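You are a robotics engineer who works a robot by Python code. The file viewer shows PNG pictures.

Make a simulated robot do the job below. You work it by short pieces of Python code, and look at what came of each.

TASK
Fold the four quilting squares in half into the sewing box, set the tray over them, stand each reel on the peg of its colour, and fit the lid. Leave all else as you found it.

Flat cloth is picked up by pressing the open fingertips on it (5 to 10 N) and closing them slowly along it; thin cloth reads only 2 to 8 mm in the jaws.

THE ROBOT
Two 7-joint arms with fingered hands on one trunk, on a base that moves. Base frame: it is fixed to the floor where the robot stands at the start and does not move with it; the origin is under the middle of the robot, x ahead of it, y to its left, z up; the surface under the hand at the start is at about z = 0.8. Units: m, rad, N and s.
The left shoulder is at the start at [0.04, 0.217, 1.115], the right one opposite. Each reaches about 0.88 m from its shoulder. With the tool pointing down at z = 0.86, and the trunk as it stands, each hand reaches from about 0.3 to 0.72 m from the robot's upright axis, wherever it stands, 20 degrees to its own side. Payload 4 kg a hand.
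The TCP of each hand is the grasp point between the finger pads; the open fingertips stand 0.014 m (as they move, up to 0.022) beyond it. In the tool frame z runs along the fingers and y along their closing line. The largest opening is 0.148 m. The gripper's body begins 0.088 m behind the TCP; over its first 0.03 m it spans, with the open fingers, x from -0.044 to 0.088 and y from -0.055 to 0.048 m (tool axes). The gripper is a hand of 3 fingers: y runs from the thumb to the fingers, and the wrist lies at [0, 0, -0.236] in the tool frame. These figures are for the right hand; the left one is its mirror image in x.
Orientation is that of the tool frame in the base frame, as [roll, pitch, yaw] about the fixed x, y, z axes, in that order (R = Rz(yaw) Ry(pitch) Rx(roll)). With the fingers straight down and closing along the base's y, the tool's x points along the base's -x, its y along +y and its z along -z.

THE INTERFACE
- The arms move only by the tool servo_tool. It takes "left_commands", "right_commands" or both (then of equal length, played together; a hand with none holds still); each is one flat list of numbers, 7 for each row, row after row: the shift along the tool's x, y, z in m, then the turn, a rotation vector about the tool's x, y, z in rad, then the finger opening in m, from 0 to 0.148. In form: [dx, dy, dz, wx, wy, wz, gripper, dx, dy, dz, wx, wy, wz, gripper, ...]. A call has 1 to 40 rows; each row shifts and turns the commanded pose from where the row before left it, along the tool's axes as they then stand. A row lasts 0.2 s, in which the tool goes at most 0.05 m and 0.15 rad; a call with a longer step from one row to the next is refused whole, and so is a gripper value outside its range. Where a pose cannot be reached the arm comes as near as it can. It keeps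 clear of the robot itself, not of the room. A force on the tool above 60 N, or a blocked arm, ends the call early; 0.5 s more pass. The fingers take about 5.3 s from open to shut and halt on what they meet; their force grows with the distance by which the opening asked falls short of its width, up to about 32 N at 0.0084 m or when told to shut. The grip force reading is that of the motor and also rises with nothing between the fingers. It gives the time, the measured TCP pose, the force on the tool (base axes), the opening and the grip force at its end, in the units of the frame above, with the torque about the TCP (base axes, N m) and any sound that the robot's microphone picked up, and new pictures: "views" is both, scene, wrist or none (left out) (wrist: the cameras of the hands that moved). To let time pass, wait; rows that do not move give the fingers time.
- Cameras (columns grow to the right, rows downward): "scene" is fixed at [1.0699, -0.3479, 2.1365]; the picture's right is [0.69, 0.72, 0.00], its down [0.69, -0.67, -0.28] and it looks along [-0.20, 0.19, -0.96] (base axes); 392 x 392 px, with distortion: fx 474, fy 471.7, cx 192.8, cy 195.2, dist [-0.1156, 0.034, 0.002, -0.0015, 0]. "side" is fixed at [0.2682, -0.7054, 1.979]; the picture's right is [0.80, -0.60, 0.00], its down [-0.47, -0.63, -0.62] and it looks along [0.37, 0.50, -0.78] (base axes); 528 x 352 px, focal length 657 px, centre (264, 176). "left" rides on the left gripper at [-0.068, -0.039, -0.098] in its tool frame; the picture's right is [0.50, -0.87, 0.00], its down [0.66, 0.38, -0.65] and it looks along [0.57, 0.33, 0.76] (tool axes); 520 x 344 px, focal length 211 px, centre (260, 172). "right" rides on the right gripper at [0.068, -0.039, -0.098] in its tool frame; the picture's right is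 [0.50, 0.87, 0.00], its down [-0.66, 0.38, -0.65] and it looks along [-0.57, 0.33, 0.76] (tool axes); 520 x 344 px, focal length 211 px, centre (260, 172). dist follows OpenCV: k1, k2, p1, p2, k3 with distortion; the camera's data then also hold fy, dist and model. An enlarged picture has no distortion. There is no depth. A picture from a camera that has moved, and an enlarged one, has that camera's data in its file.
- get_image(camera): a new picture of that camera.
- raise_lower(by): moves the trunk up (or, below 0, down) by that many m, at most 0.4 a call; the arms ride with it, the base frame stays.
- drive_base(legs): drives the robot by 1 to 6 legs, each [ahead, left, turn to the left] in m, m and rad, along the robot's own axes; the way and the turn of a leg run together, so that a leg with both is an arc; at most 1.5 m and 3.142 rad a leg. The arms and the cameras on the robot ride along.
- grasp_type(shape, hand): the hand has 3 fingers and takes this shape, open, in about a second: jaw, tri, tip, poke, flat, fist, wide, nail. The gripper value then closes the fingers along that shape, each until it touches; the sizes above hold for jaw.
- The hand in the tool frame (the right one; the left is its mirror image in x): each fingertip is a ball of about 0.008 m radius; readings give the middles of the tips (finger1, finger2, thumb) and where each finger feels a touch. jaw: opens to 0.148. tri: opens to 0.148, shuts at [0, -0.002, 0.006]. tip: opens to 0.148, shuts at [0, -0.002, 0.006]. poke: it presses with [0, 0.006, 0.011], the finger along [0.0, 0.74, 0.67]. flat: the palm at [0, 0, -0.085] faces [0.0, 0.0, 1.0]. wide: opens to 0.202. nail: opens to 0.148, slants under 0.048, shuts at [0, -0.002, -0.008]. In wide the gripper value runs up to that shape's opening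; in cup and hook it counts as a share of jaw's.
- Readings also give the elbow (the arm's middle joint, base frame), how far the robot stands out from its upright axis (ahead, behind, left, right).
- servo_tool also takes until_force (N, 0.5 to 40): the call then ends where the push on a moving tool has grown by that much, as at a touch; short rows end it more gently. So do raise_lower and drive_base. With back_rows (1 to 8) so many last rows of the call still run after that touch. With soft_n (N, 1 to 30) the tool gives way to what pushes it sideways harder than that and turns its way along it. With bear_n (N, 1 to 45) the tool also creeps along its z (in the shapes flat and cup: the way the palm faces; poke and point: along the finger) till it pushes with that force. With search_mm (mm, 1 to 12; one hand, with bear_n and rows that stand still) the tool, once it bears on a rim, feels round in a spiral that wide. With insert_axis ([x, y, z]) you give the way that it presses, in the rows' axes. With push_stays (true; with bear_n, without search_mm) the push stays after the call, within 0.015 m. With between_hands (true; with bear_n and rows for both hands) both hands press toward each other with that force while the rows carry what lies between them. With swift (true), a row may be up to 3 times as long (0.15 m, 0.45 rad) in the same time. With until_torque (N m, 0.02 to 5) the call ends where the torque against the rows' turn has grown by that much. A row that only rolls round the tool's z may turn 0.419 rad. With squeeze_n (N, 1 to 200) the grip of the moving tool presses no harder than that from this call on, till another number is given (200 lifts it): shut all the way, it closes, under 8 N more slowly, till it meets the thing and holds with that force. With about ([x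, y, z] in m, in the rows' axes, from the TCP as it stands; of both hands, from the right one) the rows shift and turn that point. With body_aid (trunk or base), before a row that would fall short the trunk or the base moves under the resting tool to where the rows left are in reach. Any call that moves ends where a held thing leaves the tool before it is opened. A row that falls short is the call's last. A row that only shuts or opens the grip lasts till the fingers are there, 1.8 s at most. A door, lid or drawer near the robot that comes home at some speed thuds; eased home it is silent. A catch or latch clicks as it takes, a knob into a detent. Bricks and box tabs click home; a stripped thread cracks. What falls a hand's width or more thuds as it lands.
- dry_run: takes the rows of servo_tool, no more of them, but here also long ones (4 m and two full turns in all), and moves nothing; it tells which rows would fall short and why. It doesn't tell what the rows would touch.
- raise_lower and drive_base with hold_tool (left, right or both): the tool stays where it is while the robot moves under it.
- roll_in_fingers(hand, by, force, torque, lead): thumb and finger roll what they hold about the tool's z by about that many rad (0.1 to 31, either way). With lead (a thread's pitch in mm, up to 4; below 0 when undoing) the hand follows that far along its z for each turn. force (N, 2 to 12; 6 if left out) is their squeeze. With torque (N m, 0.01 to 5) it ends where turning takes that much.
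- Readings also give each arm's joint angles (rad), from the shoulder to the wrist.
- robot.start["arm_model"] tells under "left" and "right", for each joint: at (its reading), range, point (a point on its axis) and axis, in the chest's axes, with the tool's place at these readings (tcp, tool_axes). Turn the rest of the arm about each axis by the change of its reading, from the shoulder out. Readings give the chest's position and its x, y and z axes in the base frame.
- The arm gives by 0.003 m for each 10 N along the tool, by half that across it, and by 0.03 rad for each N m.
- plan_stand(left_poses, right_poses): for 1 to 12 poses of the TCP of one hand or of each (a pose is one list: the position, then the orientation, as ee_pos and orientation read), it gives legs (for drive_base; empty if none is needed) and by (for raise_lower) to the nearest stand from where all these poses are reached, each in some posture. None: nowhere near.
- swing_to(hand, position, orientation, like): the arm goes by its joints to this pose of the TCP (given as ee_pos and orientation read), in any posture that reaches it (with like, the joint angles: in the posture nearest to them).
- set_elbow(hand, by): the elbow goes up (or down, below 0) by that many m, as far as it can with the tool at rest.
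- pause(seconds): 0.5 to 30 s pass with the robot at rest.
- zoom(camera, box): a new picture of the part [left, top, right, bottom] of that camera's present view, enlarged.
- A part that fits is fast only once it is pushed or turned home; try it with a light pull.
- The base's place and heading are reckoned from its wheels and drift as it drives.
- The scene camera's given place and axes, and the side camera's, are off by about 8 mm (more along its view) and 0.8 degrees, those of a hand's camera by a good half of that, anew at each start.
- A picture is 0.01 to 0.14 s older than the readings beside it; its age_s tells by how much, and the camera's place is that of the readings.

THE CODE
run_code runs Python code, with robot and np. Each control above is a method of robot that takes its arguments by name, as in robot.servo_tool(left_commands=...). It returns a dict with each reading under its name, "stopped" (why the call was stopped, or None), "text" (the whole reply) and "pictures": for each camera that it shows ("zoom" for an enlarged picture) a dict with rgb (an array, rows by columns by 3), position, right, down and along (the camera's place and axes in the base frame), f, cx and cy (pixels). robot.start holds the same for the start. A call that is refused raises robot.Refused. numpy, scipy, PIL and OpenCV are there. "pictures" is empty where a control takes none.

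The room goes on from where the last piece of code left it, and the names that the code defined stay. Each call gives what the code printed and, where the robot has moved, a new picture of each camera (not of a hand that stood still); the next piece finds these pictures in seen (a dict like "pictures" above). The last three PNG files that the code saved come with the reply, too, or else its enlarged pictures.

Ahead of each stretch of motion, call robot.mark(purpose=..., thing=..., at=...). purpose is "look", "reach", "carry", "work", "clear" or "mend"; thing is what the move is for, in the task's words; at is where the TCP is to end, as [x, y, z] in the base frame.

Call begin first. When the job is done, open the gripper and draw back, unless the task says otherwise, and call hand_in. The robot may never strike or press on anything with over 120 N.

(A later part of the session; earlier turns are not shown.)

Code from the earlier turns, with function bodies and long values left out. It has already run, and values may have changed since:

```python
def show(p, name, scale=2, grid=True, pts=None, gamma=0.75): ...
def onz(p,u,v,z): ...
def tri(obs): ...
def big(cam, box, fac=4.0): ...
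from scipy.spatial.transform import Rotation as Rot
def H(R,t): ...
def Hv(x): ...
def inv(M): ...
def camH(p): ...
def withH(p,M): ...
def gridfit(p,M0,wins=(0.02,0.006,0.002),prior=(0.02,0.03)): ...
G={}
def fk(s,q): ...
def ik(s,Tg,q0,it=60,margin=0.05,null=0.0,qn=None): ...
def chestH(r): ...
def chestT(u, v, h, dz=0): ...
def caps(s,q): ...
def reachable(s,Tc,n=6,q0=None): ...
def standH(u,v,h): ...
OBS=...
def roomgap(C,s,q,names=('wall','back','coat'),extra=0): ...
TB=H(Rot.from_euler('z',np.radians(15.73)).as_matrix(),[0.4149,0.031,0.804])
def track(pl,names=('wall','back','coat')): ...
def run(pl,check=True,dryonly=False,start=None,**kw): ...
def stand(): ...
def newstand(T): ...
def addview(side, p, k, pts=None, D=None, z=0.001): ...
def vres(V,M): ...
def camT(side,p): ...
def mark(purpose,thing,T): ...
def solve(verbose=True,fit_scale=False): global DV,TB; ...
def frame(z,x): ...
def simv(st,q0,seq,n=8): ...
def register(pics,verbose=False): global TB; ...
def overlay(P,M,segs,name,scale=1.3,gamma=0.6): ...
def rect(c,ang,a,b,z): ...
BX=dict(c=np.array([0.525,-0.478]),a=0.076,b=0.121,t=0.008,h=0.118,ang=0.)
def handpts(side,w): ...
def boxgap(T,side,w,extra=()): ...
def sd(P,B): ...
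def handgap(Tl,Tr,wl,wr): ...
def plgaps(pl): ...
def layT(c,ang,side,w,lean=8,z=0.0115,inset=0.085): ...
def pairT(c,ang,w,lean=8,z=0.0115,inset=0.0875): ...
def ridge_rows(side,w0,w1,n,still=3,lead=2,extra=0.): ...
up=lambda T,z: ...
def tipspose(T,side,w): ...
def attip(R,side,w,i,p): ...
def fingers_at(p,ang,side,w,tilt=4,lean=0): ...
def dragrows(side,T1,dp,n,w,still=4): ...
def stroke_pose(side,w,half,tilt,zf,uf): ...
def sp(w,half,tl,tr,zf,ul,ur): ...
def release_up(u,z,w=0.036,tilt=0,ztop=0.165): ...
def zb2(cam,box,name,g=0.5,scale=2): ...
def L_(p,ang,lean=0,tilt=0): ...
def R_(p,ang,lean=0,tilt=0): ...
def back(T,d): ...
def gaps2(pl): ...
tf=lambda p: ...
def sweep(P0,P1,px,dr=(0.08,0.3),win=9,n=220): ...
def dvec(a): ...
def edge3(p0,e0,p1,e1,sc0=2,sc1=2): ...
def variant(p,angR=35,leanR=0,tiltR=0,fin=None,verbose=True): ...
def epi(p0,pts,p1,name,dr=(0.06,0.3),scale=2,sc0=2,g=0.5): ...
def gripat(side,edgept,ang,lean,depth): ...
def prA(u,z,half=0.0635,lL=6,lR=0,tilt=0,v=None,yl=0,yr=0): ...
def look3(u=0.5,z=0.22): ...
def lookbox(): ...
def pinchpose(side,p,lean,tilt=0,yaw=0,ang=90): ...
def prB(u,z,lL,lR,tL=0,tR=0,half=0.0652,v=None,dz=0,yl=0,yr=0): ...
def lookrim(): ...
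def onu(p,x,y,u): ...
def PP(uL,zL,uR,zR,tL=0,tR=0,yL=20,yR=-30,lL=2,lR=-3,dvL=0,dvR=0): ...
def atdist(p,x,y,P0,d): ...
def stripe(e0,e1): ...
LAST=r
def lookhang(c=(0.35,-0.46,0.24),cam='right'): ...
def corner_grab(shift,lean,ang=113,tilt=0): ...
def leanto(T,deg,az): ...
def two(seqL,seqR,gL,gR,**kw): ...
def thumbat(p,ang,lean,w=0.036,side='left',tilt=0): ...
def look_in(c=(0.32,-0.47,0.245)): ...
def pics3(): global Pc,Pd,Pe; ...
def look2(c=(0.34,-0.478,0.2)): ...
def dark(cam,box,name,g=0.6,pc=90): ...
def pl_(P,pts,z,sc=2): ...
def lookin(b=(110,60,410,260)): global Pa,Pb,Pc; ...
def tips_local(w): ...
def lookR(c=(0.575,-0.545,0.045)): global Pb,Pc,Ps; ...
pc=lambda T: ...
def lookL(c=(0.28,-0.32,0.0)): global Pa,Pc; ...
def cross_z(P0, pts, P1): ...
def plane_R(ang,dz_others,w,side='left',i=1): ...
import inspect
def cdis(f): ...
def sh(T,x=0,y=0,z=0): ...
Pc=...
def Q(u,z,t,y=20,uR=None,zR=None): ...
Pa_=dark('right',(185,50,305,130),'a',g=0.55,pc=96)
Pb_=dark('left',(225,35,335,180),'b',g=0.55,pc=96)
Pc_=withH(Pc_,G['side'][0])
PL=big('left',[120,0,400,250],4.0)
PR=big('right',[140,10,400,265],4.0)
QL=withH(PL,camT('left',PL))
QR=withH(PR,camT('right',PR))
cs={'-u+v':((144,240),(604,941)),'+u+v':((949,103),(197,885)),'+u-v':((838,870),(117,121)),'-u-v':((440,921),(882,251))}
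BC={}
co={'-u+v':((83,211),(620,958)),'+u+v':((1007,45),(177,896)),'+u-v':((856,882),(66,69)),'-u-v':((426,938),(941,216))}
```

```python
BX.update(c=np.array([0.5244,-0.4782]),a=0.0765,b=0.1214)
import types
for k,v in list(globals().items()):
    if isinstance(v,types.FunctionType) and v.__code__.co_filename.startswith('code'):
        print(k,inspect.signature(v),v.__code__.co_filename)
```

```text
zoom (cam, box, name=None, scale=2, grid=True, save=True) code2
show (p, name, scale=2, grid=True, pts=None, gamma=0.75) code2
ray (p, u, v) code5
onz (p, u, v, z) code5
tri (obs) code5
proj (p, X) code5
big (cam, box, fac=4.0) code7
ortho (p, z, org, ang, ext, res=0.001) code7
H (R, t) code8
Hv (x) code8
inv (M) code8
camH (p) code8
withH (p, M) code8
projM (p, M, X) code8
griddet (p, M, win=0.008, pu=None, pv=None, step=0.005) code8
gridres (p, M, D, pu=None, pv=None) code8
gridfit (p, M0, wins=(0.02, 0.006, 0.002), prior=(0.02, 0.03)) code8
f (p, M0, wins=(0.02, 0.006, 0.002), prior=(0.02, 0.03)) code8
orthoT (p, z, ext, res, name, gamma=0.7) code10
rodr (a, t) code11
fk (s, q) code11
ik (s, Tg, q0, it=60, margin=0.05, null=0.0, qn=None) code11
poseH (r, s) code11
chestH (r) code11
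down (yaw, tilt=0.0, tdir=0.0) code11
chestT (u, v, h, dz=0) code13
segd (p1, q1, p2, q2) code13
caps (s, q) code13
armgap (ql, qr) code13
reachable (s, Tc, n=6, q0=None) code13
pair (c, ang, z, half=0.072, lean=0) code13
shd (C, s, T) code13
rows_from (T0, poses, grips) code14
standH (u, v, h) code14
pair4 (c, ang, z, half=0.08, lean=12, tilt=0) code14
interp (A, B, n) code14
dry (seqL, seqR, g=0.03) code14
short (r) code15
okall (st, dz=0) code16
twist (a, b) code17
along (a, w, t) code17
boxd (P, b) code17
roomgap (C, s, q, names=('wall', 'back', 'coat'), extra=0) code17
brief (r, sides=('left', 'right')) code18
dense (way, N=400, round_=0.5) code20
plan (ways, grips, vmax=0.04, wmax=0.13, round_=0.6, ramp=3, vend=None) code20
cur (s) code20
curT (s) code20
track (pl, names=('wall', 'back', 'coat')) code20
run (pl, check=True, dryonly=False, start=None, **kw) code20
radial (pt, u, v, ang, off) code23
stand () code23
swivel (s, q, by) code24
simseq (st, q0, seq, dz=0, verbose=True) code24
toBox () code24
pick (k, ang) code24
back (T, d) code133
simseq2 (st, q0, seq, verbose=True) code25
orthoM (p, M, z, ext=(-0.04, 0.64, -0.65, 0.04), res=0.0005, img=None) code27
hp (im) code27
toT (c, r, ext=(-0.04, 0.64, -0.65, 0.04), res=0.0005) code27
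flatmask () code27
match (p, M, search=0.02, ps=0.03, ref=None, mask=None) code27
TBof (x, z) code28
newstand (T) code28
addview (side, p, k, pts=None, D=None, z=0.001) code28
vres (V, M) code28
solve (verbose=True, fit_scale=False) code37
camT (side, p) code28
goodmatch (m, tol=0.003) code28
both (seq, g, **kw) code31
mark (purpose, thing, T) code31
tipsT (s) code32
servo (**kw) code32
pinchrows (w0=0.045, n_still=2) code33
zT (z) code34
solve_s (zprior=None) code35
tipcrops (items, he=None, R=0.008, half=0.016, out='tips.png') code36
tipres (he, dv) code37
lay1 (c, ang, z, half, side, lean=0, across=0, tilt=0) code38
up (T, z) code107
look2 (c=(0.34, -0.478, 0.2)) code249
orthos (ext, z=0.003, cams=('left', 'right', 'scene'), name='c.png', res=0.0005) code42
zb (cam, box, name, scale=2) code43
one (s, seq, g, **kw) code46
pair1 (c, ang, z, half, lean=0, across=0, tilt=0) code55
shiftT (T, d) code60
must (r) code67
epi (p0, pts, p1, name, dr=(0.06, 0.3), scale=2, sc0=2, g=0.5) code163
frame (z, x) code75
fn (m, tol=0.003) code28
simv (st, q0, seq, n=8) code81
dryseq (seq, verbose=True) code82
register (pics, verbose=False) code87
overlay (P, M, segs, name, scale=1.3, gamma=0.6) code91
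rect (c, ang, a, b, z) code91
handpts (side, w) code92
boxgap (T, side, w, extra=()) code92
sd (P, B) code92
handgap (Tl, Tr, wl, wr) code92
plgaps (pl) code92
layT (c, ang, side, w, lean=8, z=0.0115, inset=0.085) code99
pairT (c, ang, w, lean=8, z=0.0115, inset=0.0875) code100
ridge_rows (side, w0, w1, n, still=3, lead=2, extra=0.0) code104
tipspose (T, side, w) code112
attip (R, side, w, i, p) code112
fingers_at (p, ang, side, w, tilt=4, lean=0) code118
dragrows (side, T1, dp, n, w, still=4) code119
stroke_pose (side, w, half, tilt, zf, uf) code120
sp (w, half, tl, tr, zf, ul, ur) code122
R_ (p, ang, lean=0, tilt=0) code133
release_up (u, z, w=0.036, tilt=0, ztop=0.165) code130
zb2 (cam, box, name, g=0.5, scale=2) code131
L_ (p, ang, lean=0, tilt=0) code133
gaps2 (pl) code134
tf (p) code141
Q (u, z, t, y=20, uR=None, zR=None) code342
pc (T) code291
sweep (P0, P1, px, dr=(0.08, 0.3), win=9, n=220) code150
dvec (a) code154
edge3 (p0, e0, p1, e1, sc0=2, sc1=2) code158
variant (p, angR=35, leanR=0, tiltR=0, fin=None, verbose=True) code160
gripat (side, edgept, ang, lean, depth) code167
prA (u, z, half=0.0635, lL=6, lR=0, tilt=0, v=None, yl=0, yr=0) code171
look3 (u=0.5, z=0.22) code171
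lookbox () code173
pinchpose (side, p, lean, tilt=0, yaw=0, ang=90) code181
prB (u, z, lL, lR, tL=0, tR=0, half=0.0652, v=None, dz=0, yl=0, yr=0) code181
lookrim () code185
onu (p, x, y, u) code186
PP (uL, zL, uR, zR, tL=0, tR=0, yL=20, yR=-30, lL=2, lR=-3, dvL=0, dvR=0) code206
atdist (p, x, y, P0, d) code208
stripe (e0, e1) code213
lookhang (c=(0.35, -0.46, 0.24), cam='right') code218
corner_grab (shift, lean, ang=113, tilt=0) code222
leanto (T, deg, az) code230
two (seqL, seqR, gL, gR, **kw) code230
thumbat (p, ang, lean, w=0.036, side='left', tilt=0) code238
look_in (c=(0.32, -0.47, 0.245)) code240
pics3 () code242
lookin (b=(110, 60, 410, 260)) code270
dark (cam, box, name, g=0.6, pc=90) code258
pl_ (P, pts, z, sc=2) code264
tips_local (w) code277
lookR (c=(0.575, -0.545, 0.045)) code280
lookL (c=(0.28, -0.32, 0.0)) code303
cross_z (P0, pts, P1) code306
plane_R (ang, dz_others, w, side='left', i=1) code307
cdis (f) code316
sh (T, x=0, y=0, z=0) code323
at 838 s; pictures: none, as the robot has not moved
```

```python
for f_ in (fk,ik,chestT,caps,reachable,standH,roomgap,track,handpts,boxgap,tips_local,tipspose,simv,solve,camH,newstand,addview,vres):
    print('---',f_.__name__); cdis(f_)
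```

```text
--- fk
11 ARM s =m np eye 3 =R np zeros 3 =t =P =A
12 range 7 =i
13 P append R, m 'pt' i @ t + A append R, m 'ax' i @
14 rodr m 'ax' i q, i m 'at' i - =Ri, t R, m 'pt' i Ri, m 'pt' i @ - @ + =t, R Ri @ =R
15 H R, t m 'T' @ np array P np array A
--- ik
17 ARM s =m np array q0 float =q, m 'rng' None None 0 margin + m 'rng' None None 1 margin - =hi, lo
18 range it =k
19 fk s, q =T, P =A
20 np r_ Tg None 3 3 T None 3 3 - 0.25 Rot from_matrix Tg None 3 None 3 T None 3 None 3 T @ as_rotvec * =e
21 np linalg norm e 0.0002 bool(<)
22 np r_ np cross A, T None 3 3 P - T 0.25 A T * =J
23 np ones 7 bool =free
24 range 2 =_
25 J free * =Jf Jf T np linalg solve Jf Jf T @ 0.0004 np eye 6 * + e @ =dq
26 q, lo 1e-06 + <= dq 0 < & q, hi 1e-06 - >= dq 0 > & | =hit
27 hit any
28 free hit &= =free
29 dq min 1 0.3 max np abs dq max 1e-09 / *= =dq np clip q dq + lo, hi =q
30 q np linalg norm e
--- chestT
4 H Rot from_euler 'z' h True ('degrees',)  as_matrix u, v 1.1138 dz + TZ - H np eye 3 (0.008, 0.001, -0.003) @
--- caps
10 fk s, q =T, P =A, T None 3 2 =z, T None 3 3 =o, s 'right' bool(==) 1 -1 =sx
11 P 1 P 3 0.06 P 3 P 5 0.05 P 5 0.045 A 5 * - P 5 0.045 A 5 * + 0.045 P 5 o 0.1 z * - 0.048 o 0.1 z * - o 0.02
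12 o, T None 3 None 3 sx 0.068 * -0.039 -0.1 @ + o, T None 3 None 3 sx 0.04 * -0.025 -0.15 @ + 0.022
--- reachable
16 =out
17 range n =k
18 np array q0 q0 ARM s 'at' k rng normal 0 0.5 7 0 + =q
19 np clip q ARM s 'rng' None None 0 0.1 + ARM s 'rng' None None 1 0.1 - =q
20 ik s, Tc q 0.1 ('margin',)  =q, e
21 e 0.001 bool(<) out append q
22 out
--- standH
9 H Rot from_euler 'z' h True ('degrees',)  as_matrix u, v TZ
--- roomgap
12 =out
13 names =n
14 9 =g
15 caps s, q =a, b =r
16 a, b a - np linspace 0 1 8 None None None * + =P, P C None 3 None 3 T @ C None 3 3 + =P min g boxd P OBS n min r - =g
17 round float g 3 out, n =
18 out
--- track
39 chestH LAST =C =out
40 pl items =s =Ps, _
41 np array LAST s '_joint angles' + =q, names n =n, n 9 =g =n =n
42 Ps =P
43 ik s inv C P @ q 0.02 ('margin',)  =q, e roomgap inv TB C @ s, q names =gg
44 names n =n, n min g, n gg, n =g =n =n
45 np round q 2 np round inv TB C @ np r_ fk s, q 1 3 1 @ None 3 3 g out, s =
46 out
--- handpts
4 w 2 / 0.008 + =rt, w 0.046 / =k =P
5 np array rt 0.006 0.0093 rt 0.017 + 0.007 k * - -0.008 0.004 k * - 0.011 0.043 0.01 k * + -0.046 0.011 (0.036, -0.085, 0.011) =ch
6 (-90, 30, 150) =th
7 np array np cos np radians th np sin np radians th =d
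8 zip ch None -1 ch 1 None =a, b
9 np linspace 0 1 5 =t, a b, a - t * + =c, P append d, c 0 * c 1 c 2
10 np linspace -0.044 0.044 7 =x
11 np linspace -0.055 0.048 7 =y
12 np hypot x, y 0.06 bool(<)
13 (-0.088, -0.11, -0.136) =z, P append x, y z 0
14 side 'right' bool(==) 1 -1 =sg
15 np linspace 0.045 0.088 6 =x
16 (-0.055, -0.04, -0.022) =y
17 (-0.088, -0.118) =z, P append sg, x * y, z 0
18 np array P
--- boxgap
20 handpts side, w =hp_, hp_ None None None 3 T None 3 None 3 T @ T None 3 3 + =P, P copy =Q
21 P None None None 2 BX 'c' - Rot from_euler 'z' BX 'ang' True ('degrees',)  as_matrix None 2 None 2 @ Q None None None 2 =
22 BX 'a' BX 'b' BX 't' BX 'h' =a, b =t, h
23 a, b t - 0 a, t + b, t + h a t - b t - 0 a b, t + h a t - b 0 a, t + b, t + h a t - b t - 0 a, t + b h a b 0.012 - 0 a, b 0.05 a b 0 a, b 0.012 + 0.05 ('+u', '-u', '+v', '-v', 'l+', 'l-') =W
24 W items n B =n, B n sd Q, B hp_ None None 3 - min =out =n =B =B =n
25 sd P OBS 'back' hp_ None None 3 - min out 'back' = sd P OBS 'wall' hp_ None None 3 - min out 'wall' =
26 min out, out get ('key',)  =n round float out, n 4 n
--- tips_local
4 w 0.148 / =f np array 0.007 0.064 f * + 0.004 0.037 f * + 0.006 -0.007 0.064 f * - 0.004 0.037 f * + 0.006 0 -0.008 0.074 f * - 0.006
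--- tipspose
3 w 2 / 0.008 + =r, side 'right' bool(==) 1 -1 =sg
4 T np array sg 0.866 * r * r 2 / 0.006 1 sg 0.866 * r * r 2 / 0.006 1 0 r 0.006 1 T @ T None None None 3
--- simv
5 ARM s =s, s np array q0, s =q =s chestT st =C ARM s =s, s C fk s, q s 0 @ =Tp =s =s =s
6 seq =name, tg
7 name 'turn' bool(==)
8 chestT tg =C ARM s =s, s C fk s, q s 0 @ =Tp =s print 'turn' ARM s =s, s np round Tp, s None 3 3 3 =s =s =s
9 tg 0 tg 1 ('left', 'right') =tg 0 0 ('left', 'right') =em 9 =g 9 =ag
10 ARM s =s, s interp Tp, s tg, s n =PP =s =s
11 range n =i
12 ARM =s
13 ik s inv C PP, s i @ q, s 0.05 ('margin',)  q, s = =e max em, s e em, s =
14 min g min roomgap C 'right' q 'right' ('coat', 'back') values =g min ag armgap q 'left' q 'right' =ag
15 tg =Tp print name round em 'left' 3 round em 'right' 3 'gap' g 'arm' round ag 3 np round q 'left' 2 np round q 'right' 2
16 q
--- solve
19 len STANDS =ns np r_ HE 'left' HE 'right' ZT 0 np concatenate STANDS DV 1.0 =x0
20 fit_scale ns x0 <code object f at 0x55592f4ccac0, file "code37", line 20> =f
29 least_squares f x0 0.003 ('x_scale',)  =r, r x =x
30 x None 6 x 6 12 x 12 x -3 -1 HE 'left' = HE 'right' = ZT 0 = =DV
31 range ns =k, x 13 5 k * + 18 5 k * + STANDS k =
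32 TBof STANDS -1 ZT 0 =TB
33 verbose
34 print 'cost' round r cost 1 'HE' HE 'left' HE 'right' 'z' round ZT 0 4 'DV' DV 'scale' round x -1 4 'stand' STANDS -1
35 print 'rms' VIEWS V =V round float np sqrt np mean vres V inv TBof STANDS V 'k' ZT 0 V 'C' @ Hv HE V 'side' @ 2 ** 1000 * 2 =V =V
36 x -1
--- camH
10 np stack p 'right' p 'down' p 'along' 1 =R np linalg svd R =u, s =vt H u, vt @ p 'position'
--- newstand
4 STANDS append np array T (0, 3) T (1, 3) np arctan2 T (1, 0) T (0, 0) 0 0 len STANDS 1 -
--- addview
7 =R
8 pts
9 pts None None None 4 =u, v =a, b
10 u, p 'cx' - p 'f' / v, p 'cy' - p 'f' / =n, R n 0 a z n 1 b z += =R
11 D
12 D =kind, i =u, v R append u, p 'cx' - p 'f' / v, p 'cy' - p 'f' / kind, kind 0 bool(==) i PU * i PV * 0
13 np array R =R
14 len R 160 bool(>) R np linspace 0 len R 1 - 160 astype int =R
15 VIEWS append dict side camH p k, R ('side', 'C', 'k', 'R') 
--- vres
17 V 'R' =R np c_ R None None None 2 np ones len R M None 3 None 3 T @ =d, M None 3 3 d, R None None 4 M (2, 3) - d None None 2 / None None None * + =X
18 X np arange len R R None None 2 astype int R None None 3 -
at 838 s; pictures: none, as the robot has not moved
```

```python
print(OBS)
Ps=zb2('side',(205,135,300,210),'a',g=0.6); Pt=zb2('side',(120,195,260,320),'b',g=0.7)
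def handR(yaw,tilt,az):
    # tool orientation: thumb toward azimuth 'yaw' (when upright), wrist leaning toward azimuth az by tilt
    R0=L_((0,0,0),yaw+90)[:3,:3]
    ax=np.array([-np.sin(np.radians(az)),np.cos(np.radians(az)),0])
    return Rot.from_rotvec(np.radians(tilt)*ax).as_matrix()@R0
R=handR(0,20,90); print(R[:,2],-R[:,1])
def gripT(p,R): return H(R,np.array(p)-R@np.array([0,0,0.006]))
c=BX['c']
for name,(du,dv,az) in {'mid':(0.044,0.03,180),'corner':(0.044,0.09,225)}.items():
    for tilt in (0,8,12,16,20,25):
        best=(9,None)
        for yaw in range(0,120,5):
            for a2 in (az-20,az-10,az,az+10,az+20):
                for z in np.arange(0.088,0.135,0.002):
                    if z>=best[0]: break
                    if boxgap(gripT((c[0]+du,c[1]+dv,z),handR(yaw,tilt,a2)),'left',0.034)[0]>=0.002:
                        best=(round(z,3),yaw,a2); break
        print(name,tilt,best)
```

```text
{'wall': ([-0.06, 0.04, -1], [0.7, 0.185, 2]), 'back': ([0.64, -0.37, -1], [1.5, 0.1, 2]), 'coat': ([0.75, -0.63, 0], [1.3, -0.36, 1]), 'table': (array([-0.0272, -0.6348, -0.0302]), array([0.6277, 0.0282, 0.    ])), 'box': (array([ 0.4403, -0.6066,  0.    ]), array([ 0.6086, -0.3496,  0.1189])), 'rear': ([-1.5, -0.42, -1], [-0.875, 0.18, 2])}
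[-0.     -0.342  -0.9397] [ 1. -0.  0.]
mid 0 (np.float64(0.098), 60, 160)
mid 8 (np.float64(0.088), 55, 170)
mid 12 (np.float64(0.088), 55, 160)
mid 16 (np.float64(0.088), 50, 160)
mid 20 (np.float64(0.088), 45, 170)
mid 25 (np.float64(0.088), 40, 170)
corner 0 (np.float64(0.118), 40, 205)
corner 8 (np.float64(0.112), 45, 215)
corner 12 (np.float64(0.108), 45, 225)
corner 16 (np.float64(0.102), 45, 235)
corner 20 (np.float64(0.098), 40, 205)
corner 25 (np.float64(0.088), 40, 215)
at 838 s; pictures: a.png, b.png
```

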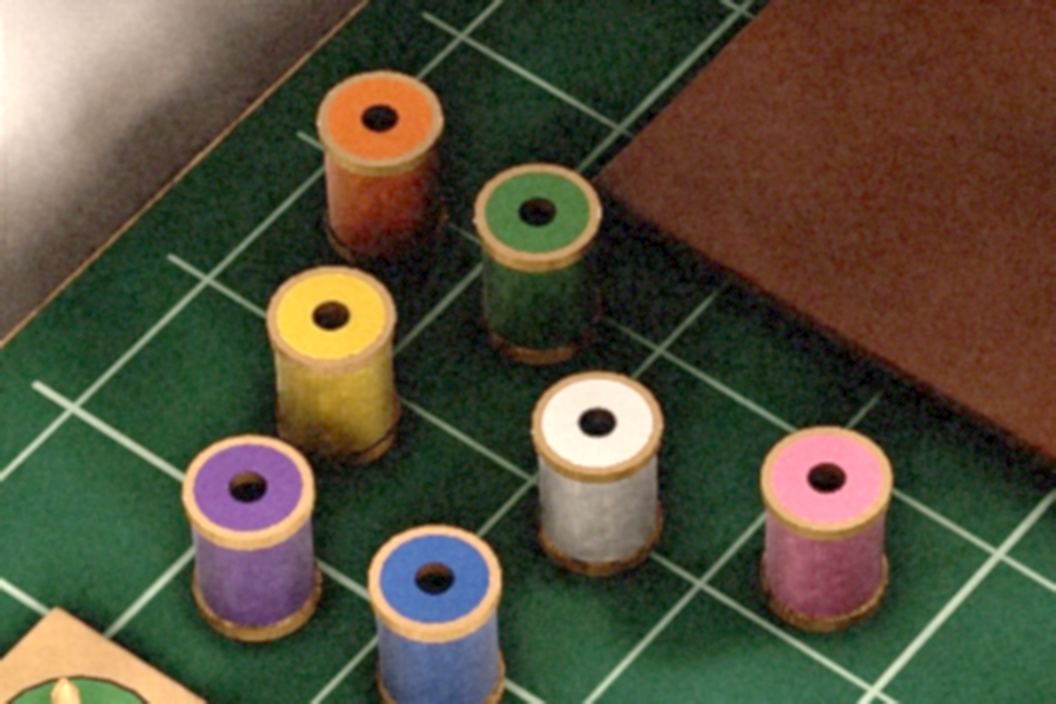

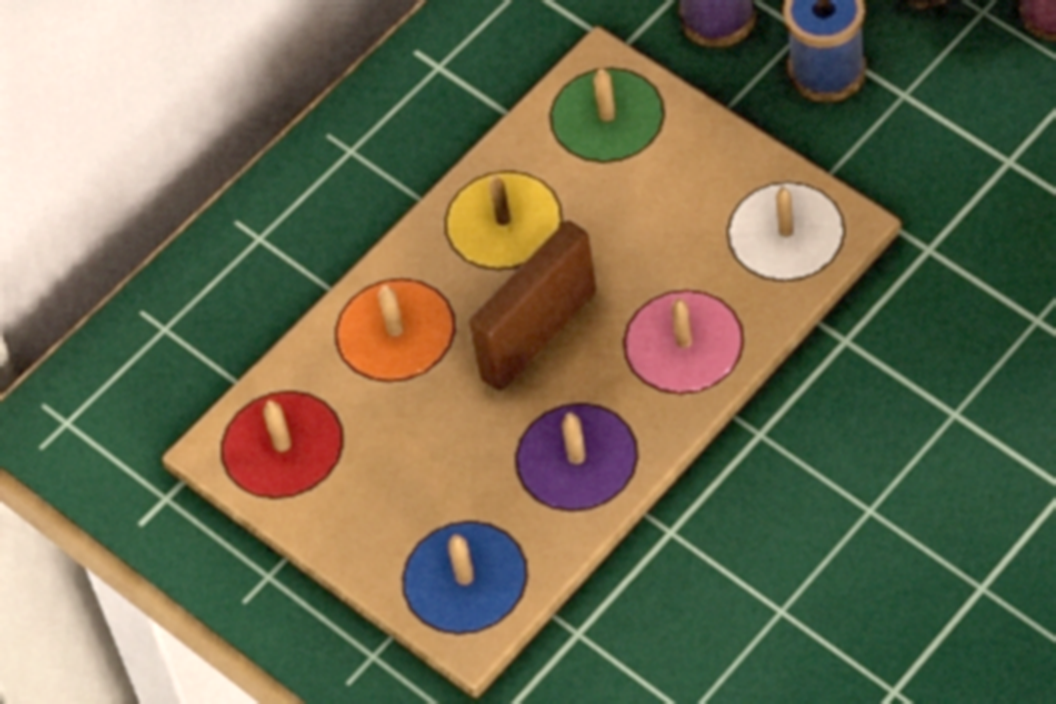

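```python
c=BX['c']
keys={}
keys['tray']=[L_((0.1295,-0.1153,0.036),180)]
keys['traybox']=[L_((c[0],c[1],0.09),90)]
def opts(p,tilt,az): # three choices of the finger that points away from the lean
    return [gripT(p,handR(az+180+k*120,tilt,az)) for k in range(3)]
keys['red']=opts((0.5068,-0.0194,0.027),22,255)
keys['orange']=opts((0.3906,-0.0233,0.03),12,260)
keys['c++']=opts((c[0]+0.044,c[1]+0.09,0.09),23,225)
keys['c+-']=opts((c[0]+0.044,c[1]-0.09,0.09),23,135)
keys['c-+']=opts((c[0]-0.044,c[1]+0.09,0.09),23,315)
keys['c--']=opts((c[0]-0.044,c[1]-0.09,0.09),23,45)
keys['lid']=[L_((0.508,-0.191,0.033),a) for a in (90,150)]
qL=np.array(LAST['left_joint angles'])
qn=np.array([1.8,0.7,-1.5,1.3,-1.8,1.9,0.0])
def solveq(Tt,Cc,q0=qn,margin=0.08):
    q,e=ik('left',inv(Cc)@Tt,q0,margin=margin)
    return q,e
print(np.round(inv(TB)@chestH(LAST),3)); print(np.round(chestT(*stand()),3))
for st in [(0.2125,-0.919,47),(0.30,-0.917,40),(0.33,-0.917,30),(0.36,-0.917,30),(0.36,-0.917,20),(0.40,-0.917,30),(0.33,-0.917,10)]:
  for dz in (0,-0.05):
    Cc=chestT(*st,dz); out=[]
    for k,Ts in keys.items():
        best=None
        for Tt in Ts:
            q,e=solveq(Tt,Cc)
            g=min(roomgap(Cc,'left',q).values())
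            sc=(e>0.001,-round(g,2),e)
            if best is None or sc<best[0]: best=(sc,q,e,g)
        out.append(f"{k}:{'ok' if best[2]<0.001 else round(best[2],3)} q4={best[1][3]:.2f} g={best[3]:.3f}")
    print(st,dz,' | '.join(out))
```

```text
[[ 0.682 -0.732  0.004  0.216]
 [ 0.732  0.682  0.005 -0.912]
 [-0.006 -0.001  1.     0.315]
 [ 0.     0.     0.     1.   ]]
[[ 0.681 -0.733  0.     0.217]
 [ 0.733  0.681  0.    -0.913]
 [ 0.     0.     1.     0.307]
 [ 0.     0.     0.     1.   ]]
(0.2125, -0.919, 47) 0 tray:ok q4=0.68 g=0.094 | traybox:ok q4=1.51 g=0.065 | red:0.089 q4=0.41 g=0.113 | orange:0.07 q4=0.13 g=0.100 | c++:ok q4=1.55 g=0.056 | c+-:ok q4=1.67 g=0.140 | c-+:ok q4=1.34 g=0.076 | c--:ok q4=1.47 g=0.088 | lid:0.038 q4=0.41 g=0.082
(0.2125, -0.919, 47) -0.05 tray:ok q4=0.69 g=0.094 | traybox:ok q4=1.49 g=0.065 | red:0.085 q4=0.41 g=0.109 | orange:0.066 q4=0.41 g=0.100 | c++:ok q4=1.53 g=0.056 | c+-:ok q4=1.65 g=0.140 | c-+:ok q4=1.32 g=0.076 | c--:ok q4=1.45 g=0.090 | lid:0.037 q4=0.41 g=0.080
(0.3, -0.917, 40) 0 tray:ok q4=0.84 g=0.094 | traybox:ok q4=1.97 g=0.065 | red:0.032 q4=0.41 g=0.069 | orange:0.026 q4=0.41 g=0.066 | c++:ok q4=1.98 g=0.056 | c+-:ok q4=2.10 g=0.115 | c-+:ok q4=1.84 g=0.066 | c--:ok q4=1.95 g=0.081 | lid:ok q4=0.77 g=0.052
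(0.3, -0.917, 40) -0.05 tray:ok q4=0.85 g=0.094 | traybox:ok q4=1.95 g=0.065 | red:0.029 q4=0.41 g=0.067 | orange:0.025 q4=0.11 g=0.070 | c++:ok q4=1.97 g=0.056 | c+-:ok q4=2.08 g=0.140 | c-+:ok q4=1.82 g=0.069 | c--:ok q4=1.93 g=0.082 | lid:ok q4=0.78 g=0.051
(0.33, -0.917, 30) 0 tray:ok q4=0.89 g=0.094 | traybox:ok q4=2.21 g=0.065 | red:ok q4=0.34 g=0.042 | orange:0.002 q4=0.19 g=0.039 | c++:ok q4=2.21 g=0.056 | c+-:ok q4=2.33 g=0.115 | c-+:ok q4=2.09 g=0.069 | c--:ok q4=2.20 g=0.078 | lid:ok q4=1.14 g=0.055
(0.33, -0.917, 30) -0.05 tray:ok q4=0.90 g=0.094 | traybox:ok q4=2.19 g=0.065 | red:ok q4=0.42 g=0.042 | orange:ok q4=0.19 g=0.038 | c++:ok q4=2.20 g=0.056 | c+-:ok q4=2.32 g=0.116 | c-+:ok q4=2.07 g=0.065 | c--:ok q4=2.18 g=0.078 | lid:ok q4=1.15 g=0.054
(0.36, -0.917, 30) 0 tray:ok q4=0.82 g=0.094 | traybox:ok q4=2.29 g=0.065 | red:ok q4=0.57 g=0.042 | orange:ok q4=0.37 g=0.037 | c++:ok q4=2.29 g=0.056 | c+-:ok q4=2.41 g=0.115 | c-+:ok q4=2.17 g=0.070 | c--:ok q4=2.29 g=0.078 | lid:ok q4=1.23 g=0.055
(0.36, -0.917, 30) -0.05 tray:ok q4=0.83 g=0.093 | traybox:ok q4=2.27 g=0.065 | red:ok q4=0.61 g=0.042 | orange:ok q4=0.41 g=0.037 | c++:ok q4=2.27 g=0.056 | c+-:ok q4=2.40 g=0.115 | c-+:ok q4=2.16 g=0.074 | c--:ok q4=2.27 g=0.078 | lid:ok q4=1.23 g=0.053
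(0.36, -0.917, 20) 0 tray:ok q4=0.80 g=0.093 | traybox:ok q4=2.41 g=0.065 | red:ok q4=0.82 g=0.042 | orange:ok q4=0.64 g=0.037 | c++:ok q4=2.40 g=0.056 | c+-:0.02 q4=2.43 g=0.113 | c-+:ok q4=2.29 g=0.071 | c--:ok q4=2.41 g=0.076 | lid:ok q4=1.36 g=0.055
(0.36, -0.917, 20) -0.05 tray:ok q4=0.81 g=0.090 | traybox:ok q4=2.39 g=0.065 | red:ok q4=0.84 g=0.042 | orange:ok q4=0.66 g=0.037 | c++:ok q4=2.38 g=0.056 | c+-:0.024 q4=2.43 g=0.119 | c-+:ok q4=2.28 g=0.076 | c--:ok q4=2.40 g=0.077 | lid:ok q4=1.37 g=0.053
(0.4, -0.917, 30) 0 tray:ok q4=0.69 g=0.092 | traybox:ok q4=2.39 g=0.065 | red:ok q4=0.73 g=0.042 | orange:ok q4=0.49 g=0.037 | c++:ok q4=2.38 g=0.056 | c+-:0.016 q4=2.43 g=0.119 | c-+:ok q4=2.28 g=0.066 | c--:ok q4=2.40 g=0.078 | lid:ok q4=1.31 g=0.054
(0.4, -0.917, 30) -0.05 tray:ok q4=0.70 g=0.088 | traybox:ok q4=2.37 g=0.065 | red:ok q4=0.76 g=0.042 | orange:ok q4=0.52 g=0.037 | c++:ok q4=2.36 g=0.056 | c+-:0.019 q4=2.43 g=0.125 | c-+:ok q4=2.26 g=0.076 | c--:ok q4=2.38 g=0.078 | lid:ok q4=1.32 g=0.053
(0.33, -0.917, 10) 0 tray:ok q4=0.79 g=0.093 | traybox:0.001 q4=2.43 g=0.063 | red:ok q4=0.86 g=0.042 | orange:ok q4=0.68 g=0.037 | c++:ok q4=2.42 g=0.056 | c+-:0.025 q4=2.43 g=0.082 | c-+:ok q4=2.32 g=0.076 | c--:0.002 q4=2.43 g=0.073 | lid:ok q4=1.39 g=0.055
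(0.33, -0.917, 10) -0.05 tray:ok q4=0.80 g=0.090 | traybox:ok q4=2.41 g=0.065 | red:ok q4=0.89 g=0.042 | orange:ok q4=0.70 g=0.037 | c++:ok q4=2.41 g=0.056 | c+-:0.021 q4=2.43 g=0.088 | c-+:0.013 q4=2.29 g=0.071 | c--:ok q4=2.43 g=0.077 | lid:ok q4=1.40 g=0.052
at 838 s; pictures: none, as the robot has not moved
```

```python
Pt=withH(Pt,G['side'][0])
Pu=zb2('scene',(100,98,200,185),'a',g=0.7); Pu=withH(Pu,G['scene'][0])
Pv=zb2('side',(168,225,216,272),'b',g=0.6); Pv=withH(Pv,G['side'][0])
Pw=zb2('scene',(128,112,172,156),'c',g=0.6); Pw=withH(Pw,G['scene'][0])
```

```text
at 838 s; pictures: a.png, b.png, c.png
```

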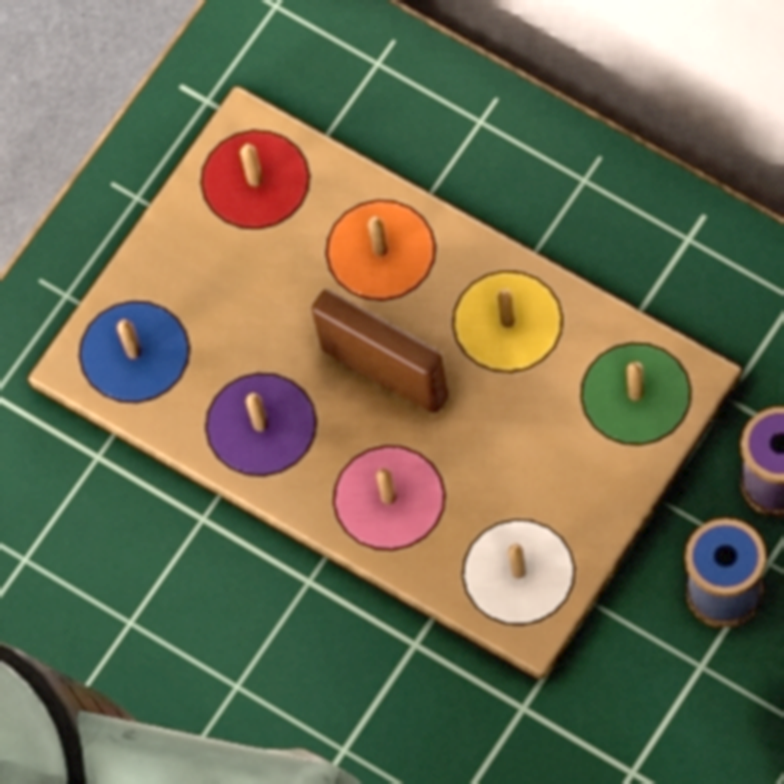

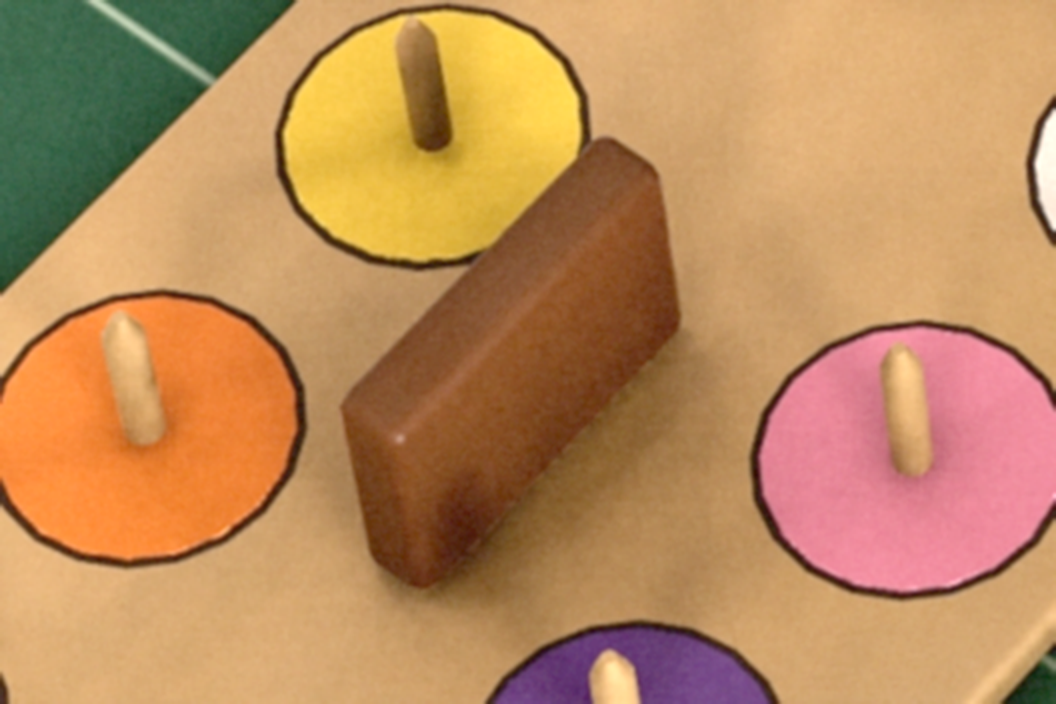

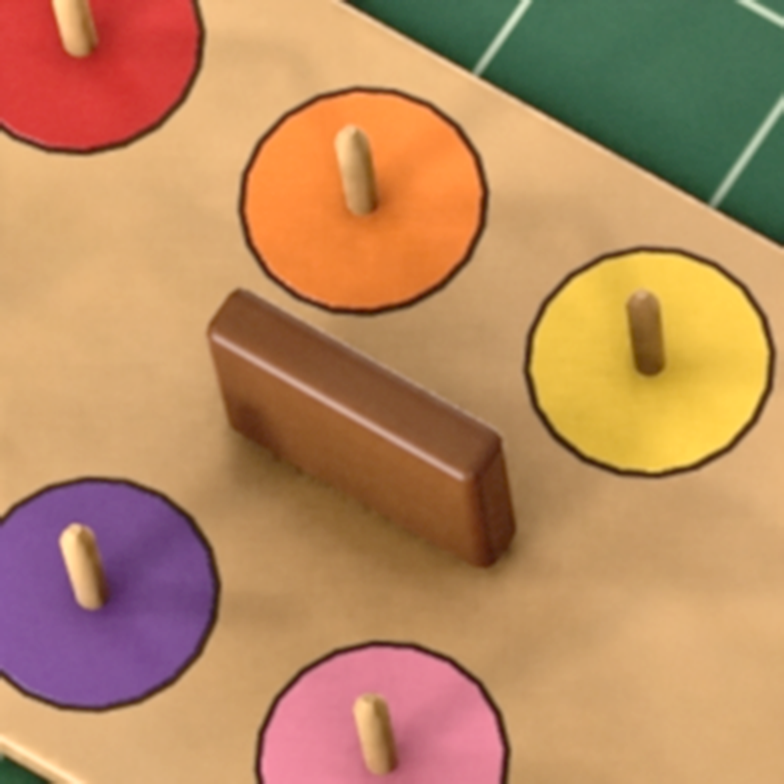

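```python
t2=lambda P,a,Q_,b: tri([(P,a[0]/2,a[1]/2),(Q_,b[0]/2,b[1]/2)])
hc={'-u+v':((342,407),(238,288)),'-u-v':((402,443),(207,335)),'+u-v':((658,170),(473,480)),'+u+v':((603,135),(503,435))}
HX=[]
for k,(a,b) in hc.items():
    X,res=t2(Pv,a,Pw,b); HX.append(X); print(k,X,res)
print(np.mean(HX,0))
print('orange tip',t2(Pv,(121,316),Pw,(351,131)),'base',t2(Pv,(146,428),Pw,(363,200)))
print('yellow tip',t2(Pv,(413,24),Pw,(644,295)),'base',t2(Pv,(433,136),Pw,(650,361)))
print('pink tip',t2(Pv,(900,349),Pw,(370,698)),'base',t2(Pv,(912,459),Pw,(382,760)))
```

```text
-u+v [ 0.103  -0.1108  0.0479] [0.0002, 0.0002]
-u-v [ 0.1035 -0.1211  0.0485] [0.0002, 0.0002]
+u-v [ 0.1569 -0.1197  0.0482] [0.0002, 0.0002]
+u+v [ 0.1567 -0.1099  0.0479] [0.0002, 0.0002]
[ 0.13   -0.1154  0.0481]
orange tip (array([ 0.0997, -0.0718,  0.0368]), [0.0001, 0.0001]) base (array([ 0.0993, -0.0719,  0.0084]), [0.0002, 0.0002])
yellow tip (array([ 0.1597, -0.0709,  0.0358]), [0.0002, 0.0002]) base (array([ 0.1593, -0.0712,  0.008 ]), [0.0001, 0.0001])
pink tip (array([ 0.1602, -0.159 ,  0.0365]), [0.0002, 0.0002]) base (array([ 0.1601, -0.1592,  0.0081]), [0.0, 0.0])
at 838 s; pictures: none, as the robot has not moved
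```

```python
hcen=np.array([0.1298,-0.1153])
Tg=sh(L_((hcen[0],hcen[1],0.040),180.5),y=0.0043)
print(Tg[:3,3])
Th=up(Tg,0.115) if False else H(Tg[:3,:3],Tg[:3,3]+[0,0,0.07])
sL=[L_((0.44,-0.34,0.225),125),L_((0.20,-0.165,0.185),170),Th]
TRp=R_((0.56,-0.68,0.29),100,32)
sR=[R_((0.53,-0.60,0.245),80,10),R_((0.555,-0.665,0.283),96,28),TRp]
pl=two(sL,sR,[0.032,0.036,0.044,0.046],0.032,vmax=0.04)
t=run(pl,dryonly=True); g=gaps2(pl); print(track(pl))
```

```text
[ 0.1298 -0.1196  0.04  ]
DRY 15 rows: every row is in reach
arm gap 0.011 hand gap 0.0482 box {'left': (0.0758, '+v'), 'right': (0.0791, '-v')} room {'left': {'coat': 0.187, 'back': 0.086, 'wall': 0.099}, 'right': {'coat': 0.12, 'back': 0.15, 'wall': 0.513}} rows 15
{'left': (array([ 1.72,  0.98, -1.8 ,  0.74, -2.05,  1.9 , -0.11]), array([ 0.024, -0.378,  0.343]), {'wall': 0.099, 'back': 0.086, 'coat': 0.187}), 'right': (array([ 1.68,  0.73, -1.01,  2.24,  2.31, -1.89, -0.32]), array([ 0.758, -0.978,  0.363]), {'wall': 0.513, 'back': 0.15, 'coat': 0.12})}
at 838 s; pictures: scene, side
```

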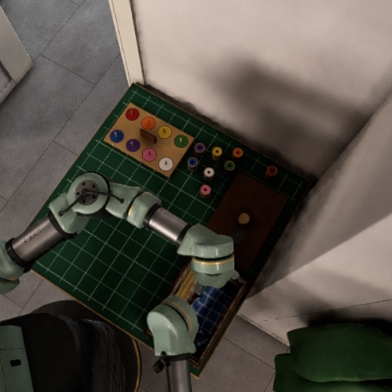

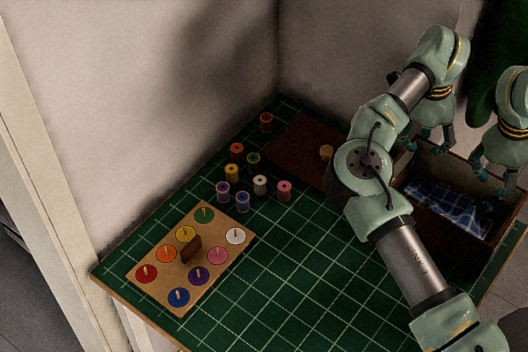

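```python
mark('reach','tray',Tg)
run(pl)
PL=big('left',[60,0,460,300],2.6); QL=withH(PL,camT('left',PL)); show(PL,'a',1,gamma=0.6)
```

```text
15 rows
t 842.3 stopped: None | robot [0.8848, -0.801, 1.099]
  left pos [ 0.5871 -0.0527  0.9115] F [0.0, 0.4, 0.8] T [-0.07, 0.02, 0.01] w 0.0451 gf 0.1 q [1.733, 0.995, -1.789, 0.766, -2.07, 1.909, -0.105] elb [0.551, -0.336, 1.145]
  right pos [ 1.1521 -0.4768  1.0899] F [-0.5, 0.6, -0.1] T [-0.14, -0.06, 0.03] w 0.0334 gf 0.1 q [1.686, 0.733, -1.004, 2.257, 2.318, -1.894, -0.307] elb [1.425, -0.712, 1.165]
  >> left joints allow a turn about the tool's z of: [2.793, -3.316]
  >> right joints allow a turn about the tool's z of: [4.363, -3.316]
  >> stops so far: 1
at 842 s; pictures: scene, right, left, side, a.png
```

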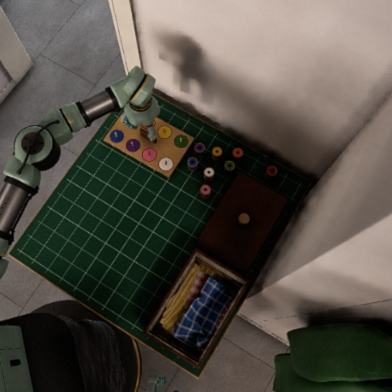

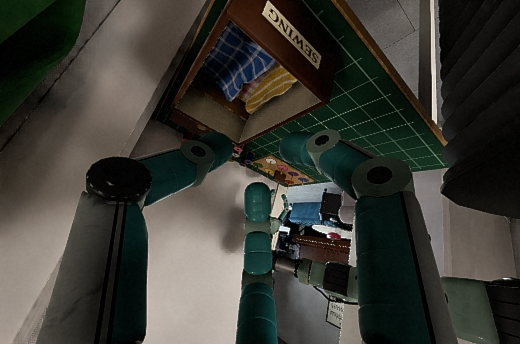

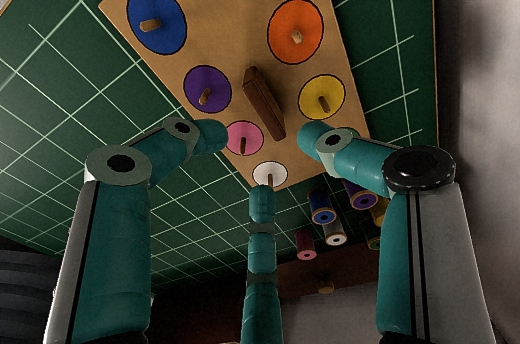

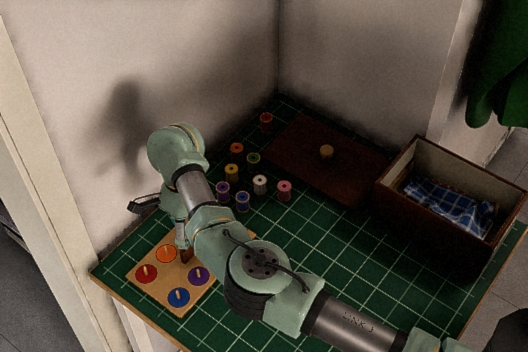

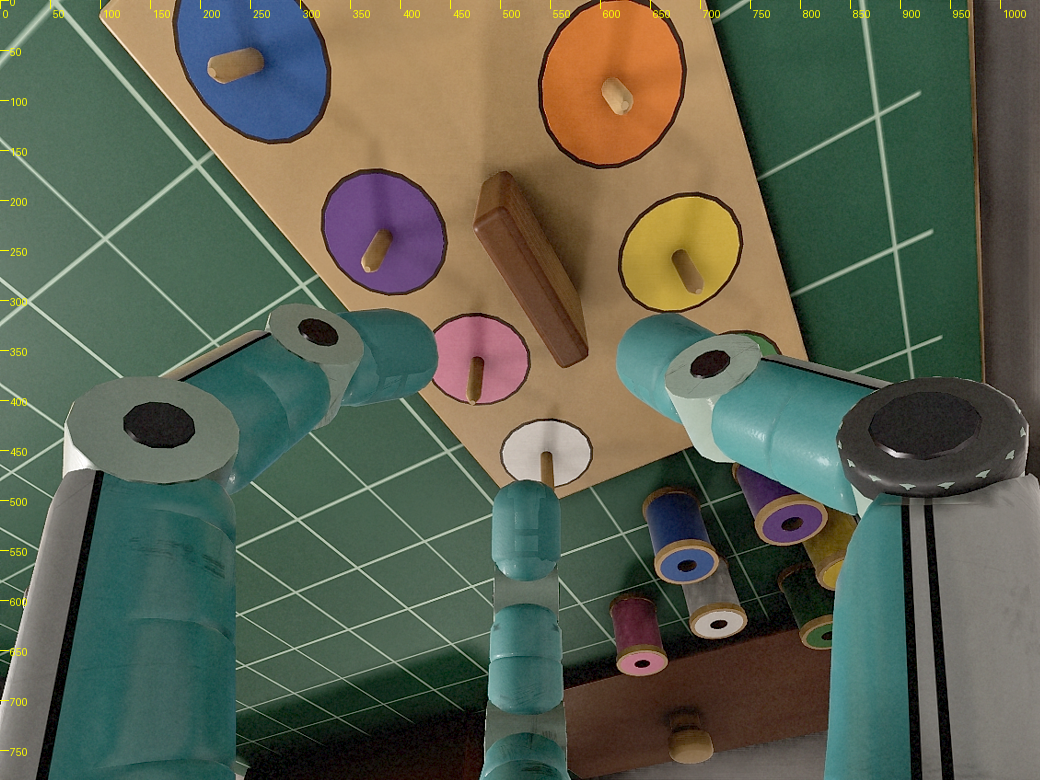

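```python
from scipy.ndimage import map_coordinates, gaussian_filter
from scipy.optimize import least_squares
PEG={'red':(-0.09,0.044),'orange':(-0.03,0.044),'yellow':(0.03,0.044),'green':(0.09,0.044),'blue':(-0.09,-0.044),'purple':(-0.03,-0.044),'pink':(0.03,-0.044),'white':(0.09,-0.044)}
def PJ(P,X):
    X=np.atleast_2d(X); d=X-np.array(P['position']); z=d@np.array(P['along'])
    return np.c_[P['cx']+P['f']*(d@np.array(P['right']))/z,P['cy']+P['f']*(d@np.array(P['down']))/z]
def RY(P,uv):
    uv=np.atleast_2d(uv); d=np.outer((uv[:,0]-P['cx'])/P['f'],P['right'])+np.outer((uv[:,1]-P['cy'])/P['f'],P['down'])+np.array(P['along'])
    return np.array(P['position']),d
def XF(M,X): return np.atleast_2d(X)@M[:3,:3].T+M[:3,3]
def onplane(P,uv,M,z=0.0):
    o,d=RY(P,uv); Mi=inv(M); o=XF(Mi,o)[0]; d=d@Mi[:3,:3].T
    return o+d*((z-o[2])/d[:,2])[:,None]
def lum(P,s=1.0):
    if 'lum' not in P: P['lum']=gaussian_filter(P['rgb'].astype(float).max(2),s)
    return P['lum']
def samp(im,uv): return map_coordinates(im,[uv[...,1]-0.5,uv[...,0]-0.5],order=1,mode='constant',cval=np.nan)
def ringpts(P,M,r0,win,names=PEG,n=48,thr=0.72):
    L=lum(P); out=[]
    rs=r0+np.linspace(-win-0.0012,win+0.0012,61); k=int(round(0.0012/(rs[1]-rs[0])))
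    for nm in names:
        cx,cy=PEG[nm]
        for a in np.linspace(0,2*np.pi,n,endpoint=False):
            X=np.c_[cx+rs*np.cos(a),cy+rs*np.sin(a),0*rs]; uv=PJ(P,XF(M,X)); v=samp(L,uv)
            if np.isnan(v).any(): continue
            sc=v[k:-k]/np.maximum(np.minimum(v[:-2*k],v[2*k:]),1); i=int(np.argmin(sc))
            if sc[i]<thr and 0<i<len(sc)-1:
                j=i+k; w=np.clip(np.minimum(v[j-k],v[j+k])-v[j-k:j+k+1],0,None)**2; jj=(w*np.arange(j-k,j+k+1)).sum()/w.sum()
                p=np.array([np.interp(jj,np.arange(len(rs)),uv[:,0]),np.interp(jj,np.arange(len(rs)),uv[:,1])]); out.append((cx,cy,*p))
    return np.array(out).reshape(-1,4)
RR=[0.0222]
def trayfit(pics,M0,wins=(0.004,0.0015,0.001),prior=(0.01,0.01,0.01,0.1,0.1,0.1),fitr=False,names=PEG,verbose=True):
    x=np.zeros(7)
    for win in wins:
        M=M0@Hv(x[:6]) if False else M0@H(Rot.from_rotvec(x[3:6]).as_matrix(),x[:3])
        D=[ringpts(P,M,RR[0]+x[6],win,names) for P in pics]
        def f(x):
            M=M0@H(Rot.from_rotvec(x[3:6]).as_matrix(),x[:3]); R=[]
            for P,d in zip(pics,D):
                if len(d): X=onplane(P,d[:,2:],M); R.append((np.hypot(X[:,0]-d[:,0],X[:,1]-d[:,1])-RR[0]-x[6])/0.0002)
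            return np.r_[np.concatenate(R),x[:6]/np.array(prior),x[6]/(0.01 if fitr else 1e-6)]
        r=least_squares(f,x,loss='cauchy',f_scale=1.0,x_scale=0.001); x=r.x
    M=M0@H(Rot.from_rotvec(x[3:6]).as_matrix(),x[:3]); e=r.fun[:-7]*0.2
    if verbose: print('n',[len(d) for d in D],'med|e| mm',np.round(np.median(np.abs(e)),3),'r',round(RR[0]+x[6],5),'pos',np.round(M[:3,3],4),'rpy',np.round(Rot.from_matrix(M[:3,:3]).as_euler('xyz',degrees=True),2))
    return M
def Mz(c,ang,z): return H(Rot.from_euler('z',ang,degrees=True).as_matrix(),np.array([c[0],c[1],z]))
M0=Mz((0.1295,-0.1153),0.5,0.0075)
Mt=trayfit([QL],M0,fitr=True)
Mt2=trayfit([QL],M0,fitr=True,prior=(0.01,0.01,0.01,1e-5,1e-5,0.1))
trayfit([Pt,Pu],M0,fitr=True)
Mg,D,e=gridfit(PL,camT('left',PL)); print(Mg[:3,3]-camT('left',PL)[:3,3],Rot.from_matrix(Mg[:3,:3]@camT('left',PL)[:3,:3].T).as_rotvec(),len(D),np.std(e))
trayfit([withH(PL,Mg)],M0,fitr=True)
```

```text
n [258] med|e| mm 0.095 r 0.02161 pos [ 0.1295 -0.1141  0.0077] rpy [ 0.24 -0.06  0.52]
n [258] med|e| mm 0.096 r 0.02162 pos [ 0.1296 -0.1141  0.0076] rpy [ 0.   -0.    0.47]
n [8, 1] med|e| mm 0.031 r 0.02108 pos [ 0.1297 -0.1154  0.0073] rpy [-0.52  0.37  0.58]
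[-0.0002 -0.0012  0.0002] [-0.0006 -0.0022 -0.0002] 638 0.00019794361919156777
n [258] med|e| mm 0.095 r 0.02161 pos [ 0.1297 -0.1155  0.008 ] rpy [ 0.2  -0.18  0.51]
at 842 s; pictures: none, as the robot has not moved
```

```python
RR[0]=0.0216
Mt=trayfit([QL],M0,prior=(0.01,0.01,0.01,1e-5,1e-5,0.1))
def edgepts(P,M,a,b,nrm,win=0.003,n=40,z=0.0,chan=None):
    im=gaussian_filter((P['rgb'].astype(float)@np.array(chan if chan is not None else [1,-0.5,0])),1.0); out=[]
    s=np.linspace(-win,win,61)
    for t_ in np.linspace(0,1,n):
        p=np.array(a)*(1-t_)+np.array(b)*t_
        X=np.c_[p[0]+s*nrm[0],p[1]+s*nrm[1],z+0*s]; v=samp(im,PJ(P,XF(M,X)))
        if np.isnan(v).any(): continue
        g=np.abs(np.gradient(v)); i=int(np.argmax(g))
        if 2<i<58 and abs(v[:8].mean()-v[-8:].mean())>15: out.append(s[i])
    return np.array(out)
for nm,a,b,nr in [('-y',(-0.11,-0.075),(0.11,-0.075),(0,-1)),('+y',(-0.11,0.075),(0.11,0.075),(0,1)),('+x',(0.12,-0.07),(0.12,0.07),(1,0))]:
    o=edgepts(QL,Mt,a,b,nr); print(nm,len(o),np.round(np.percentile(o,[25,50,75])*1000,2))
print(onplane(QL,[(100,17)],Mt))
for z in (0.039,0.04,0.041):
    print(z,onplane(QL,[(473,228),(503,207),(588,355),(566,368)],Mt,z))
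print(onplane(QL,[(486,180),(508,171)],Mt,0))
```

```text
n [258] med|e| mm 0.095 r 0.0216 pos [ 0.1296 -0.1141  0.0076] rpy [ 0.   -0.    0.48]
-y 30 [-0.4 -0.4 -0.3]
+y 25 [0.1 0.1 0.1]
+x 21 [-1.  -1.  -0.9]
[[-0.1192 -0.0742  0.    ]]
0.039 [[-0.0262 -0.0055  0.039 ]
 [-0.0268  0.0048  0.039 ]
 [ 0.0273  0.0046  0.039 ]
 [ 0.0282 -0.004   0.039 ]]
0.04 [[-0.0264 -0.0052  0.04  ]
 [-0.027   0.005   0.04  ]
 [ 0.0268  0.0048  0.04  ]
 [ 0.0276 -0.0038  0.04  ]]
0.041 [[-0.0267 -0.005   0.041 ]
 [-0.0272  0.0052  0.041 ]
 [ 0.0262  0.0049  0.041 ]
 [ 0.027  -0.0035  0.041 ]]
[[-0.0276 -0.0027  0.    ]
 [-0.0262  0.0051  0.    ]]
at 842 s; pictures: none, as the robot has not moved
```

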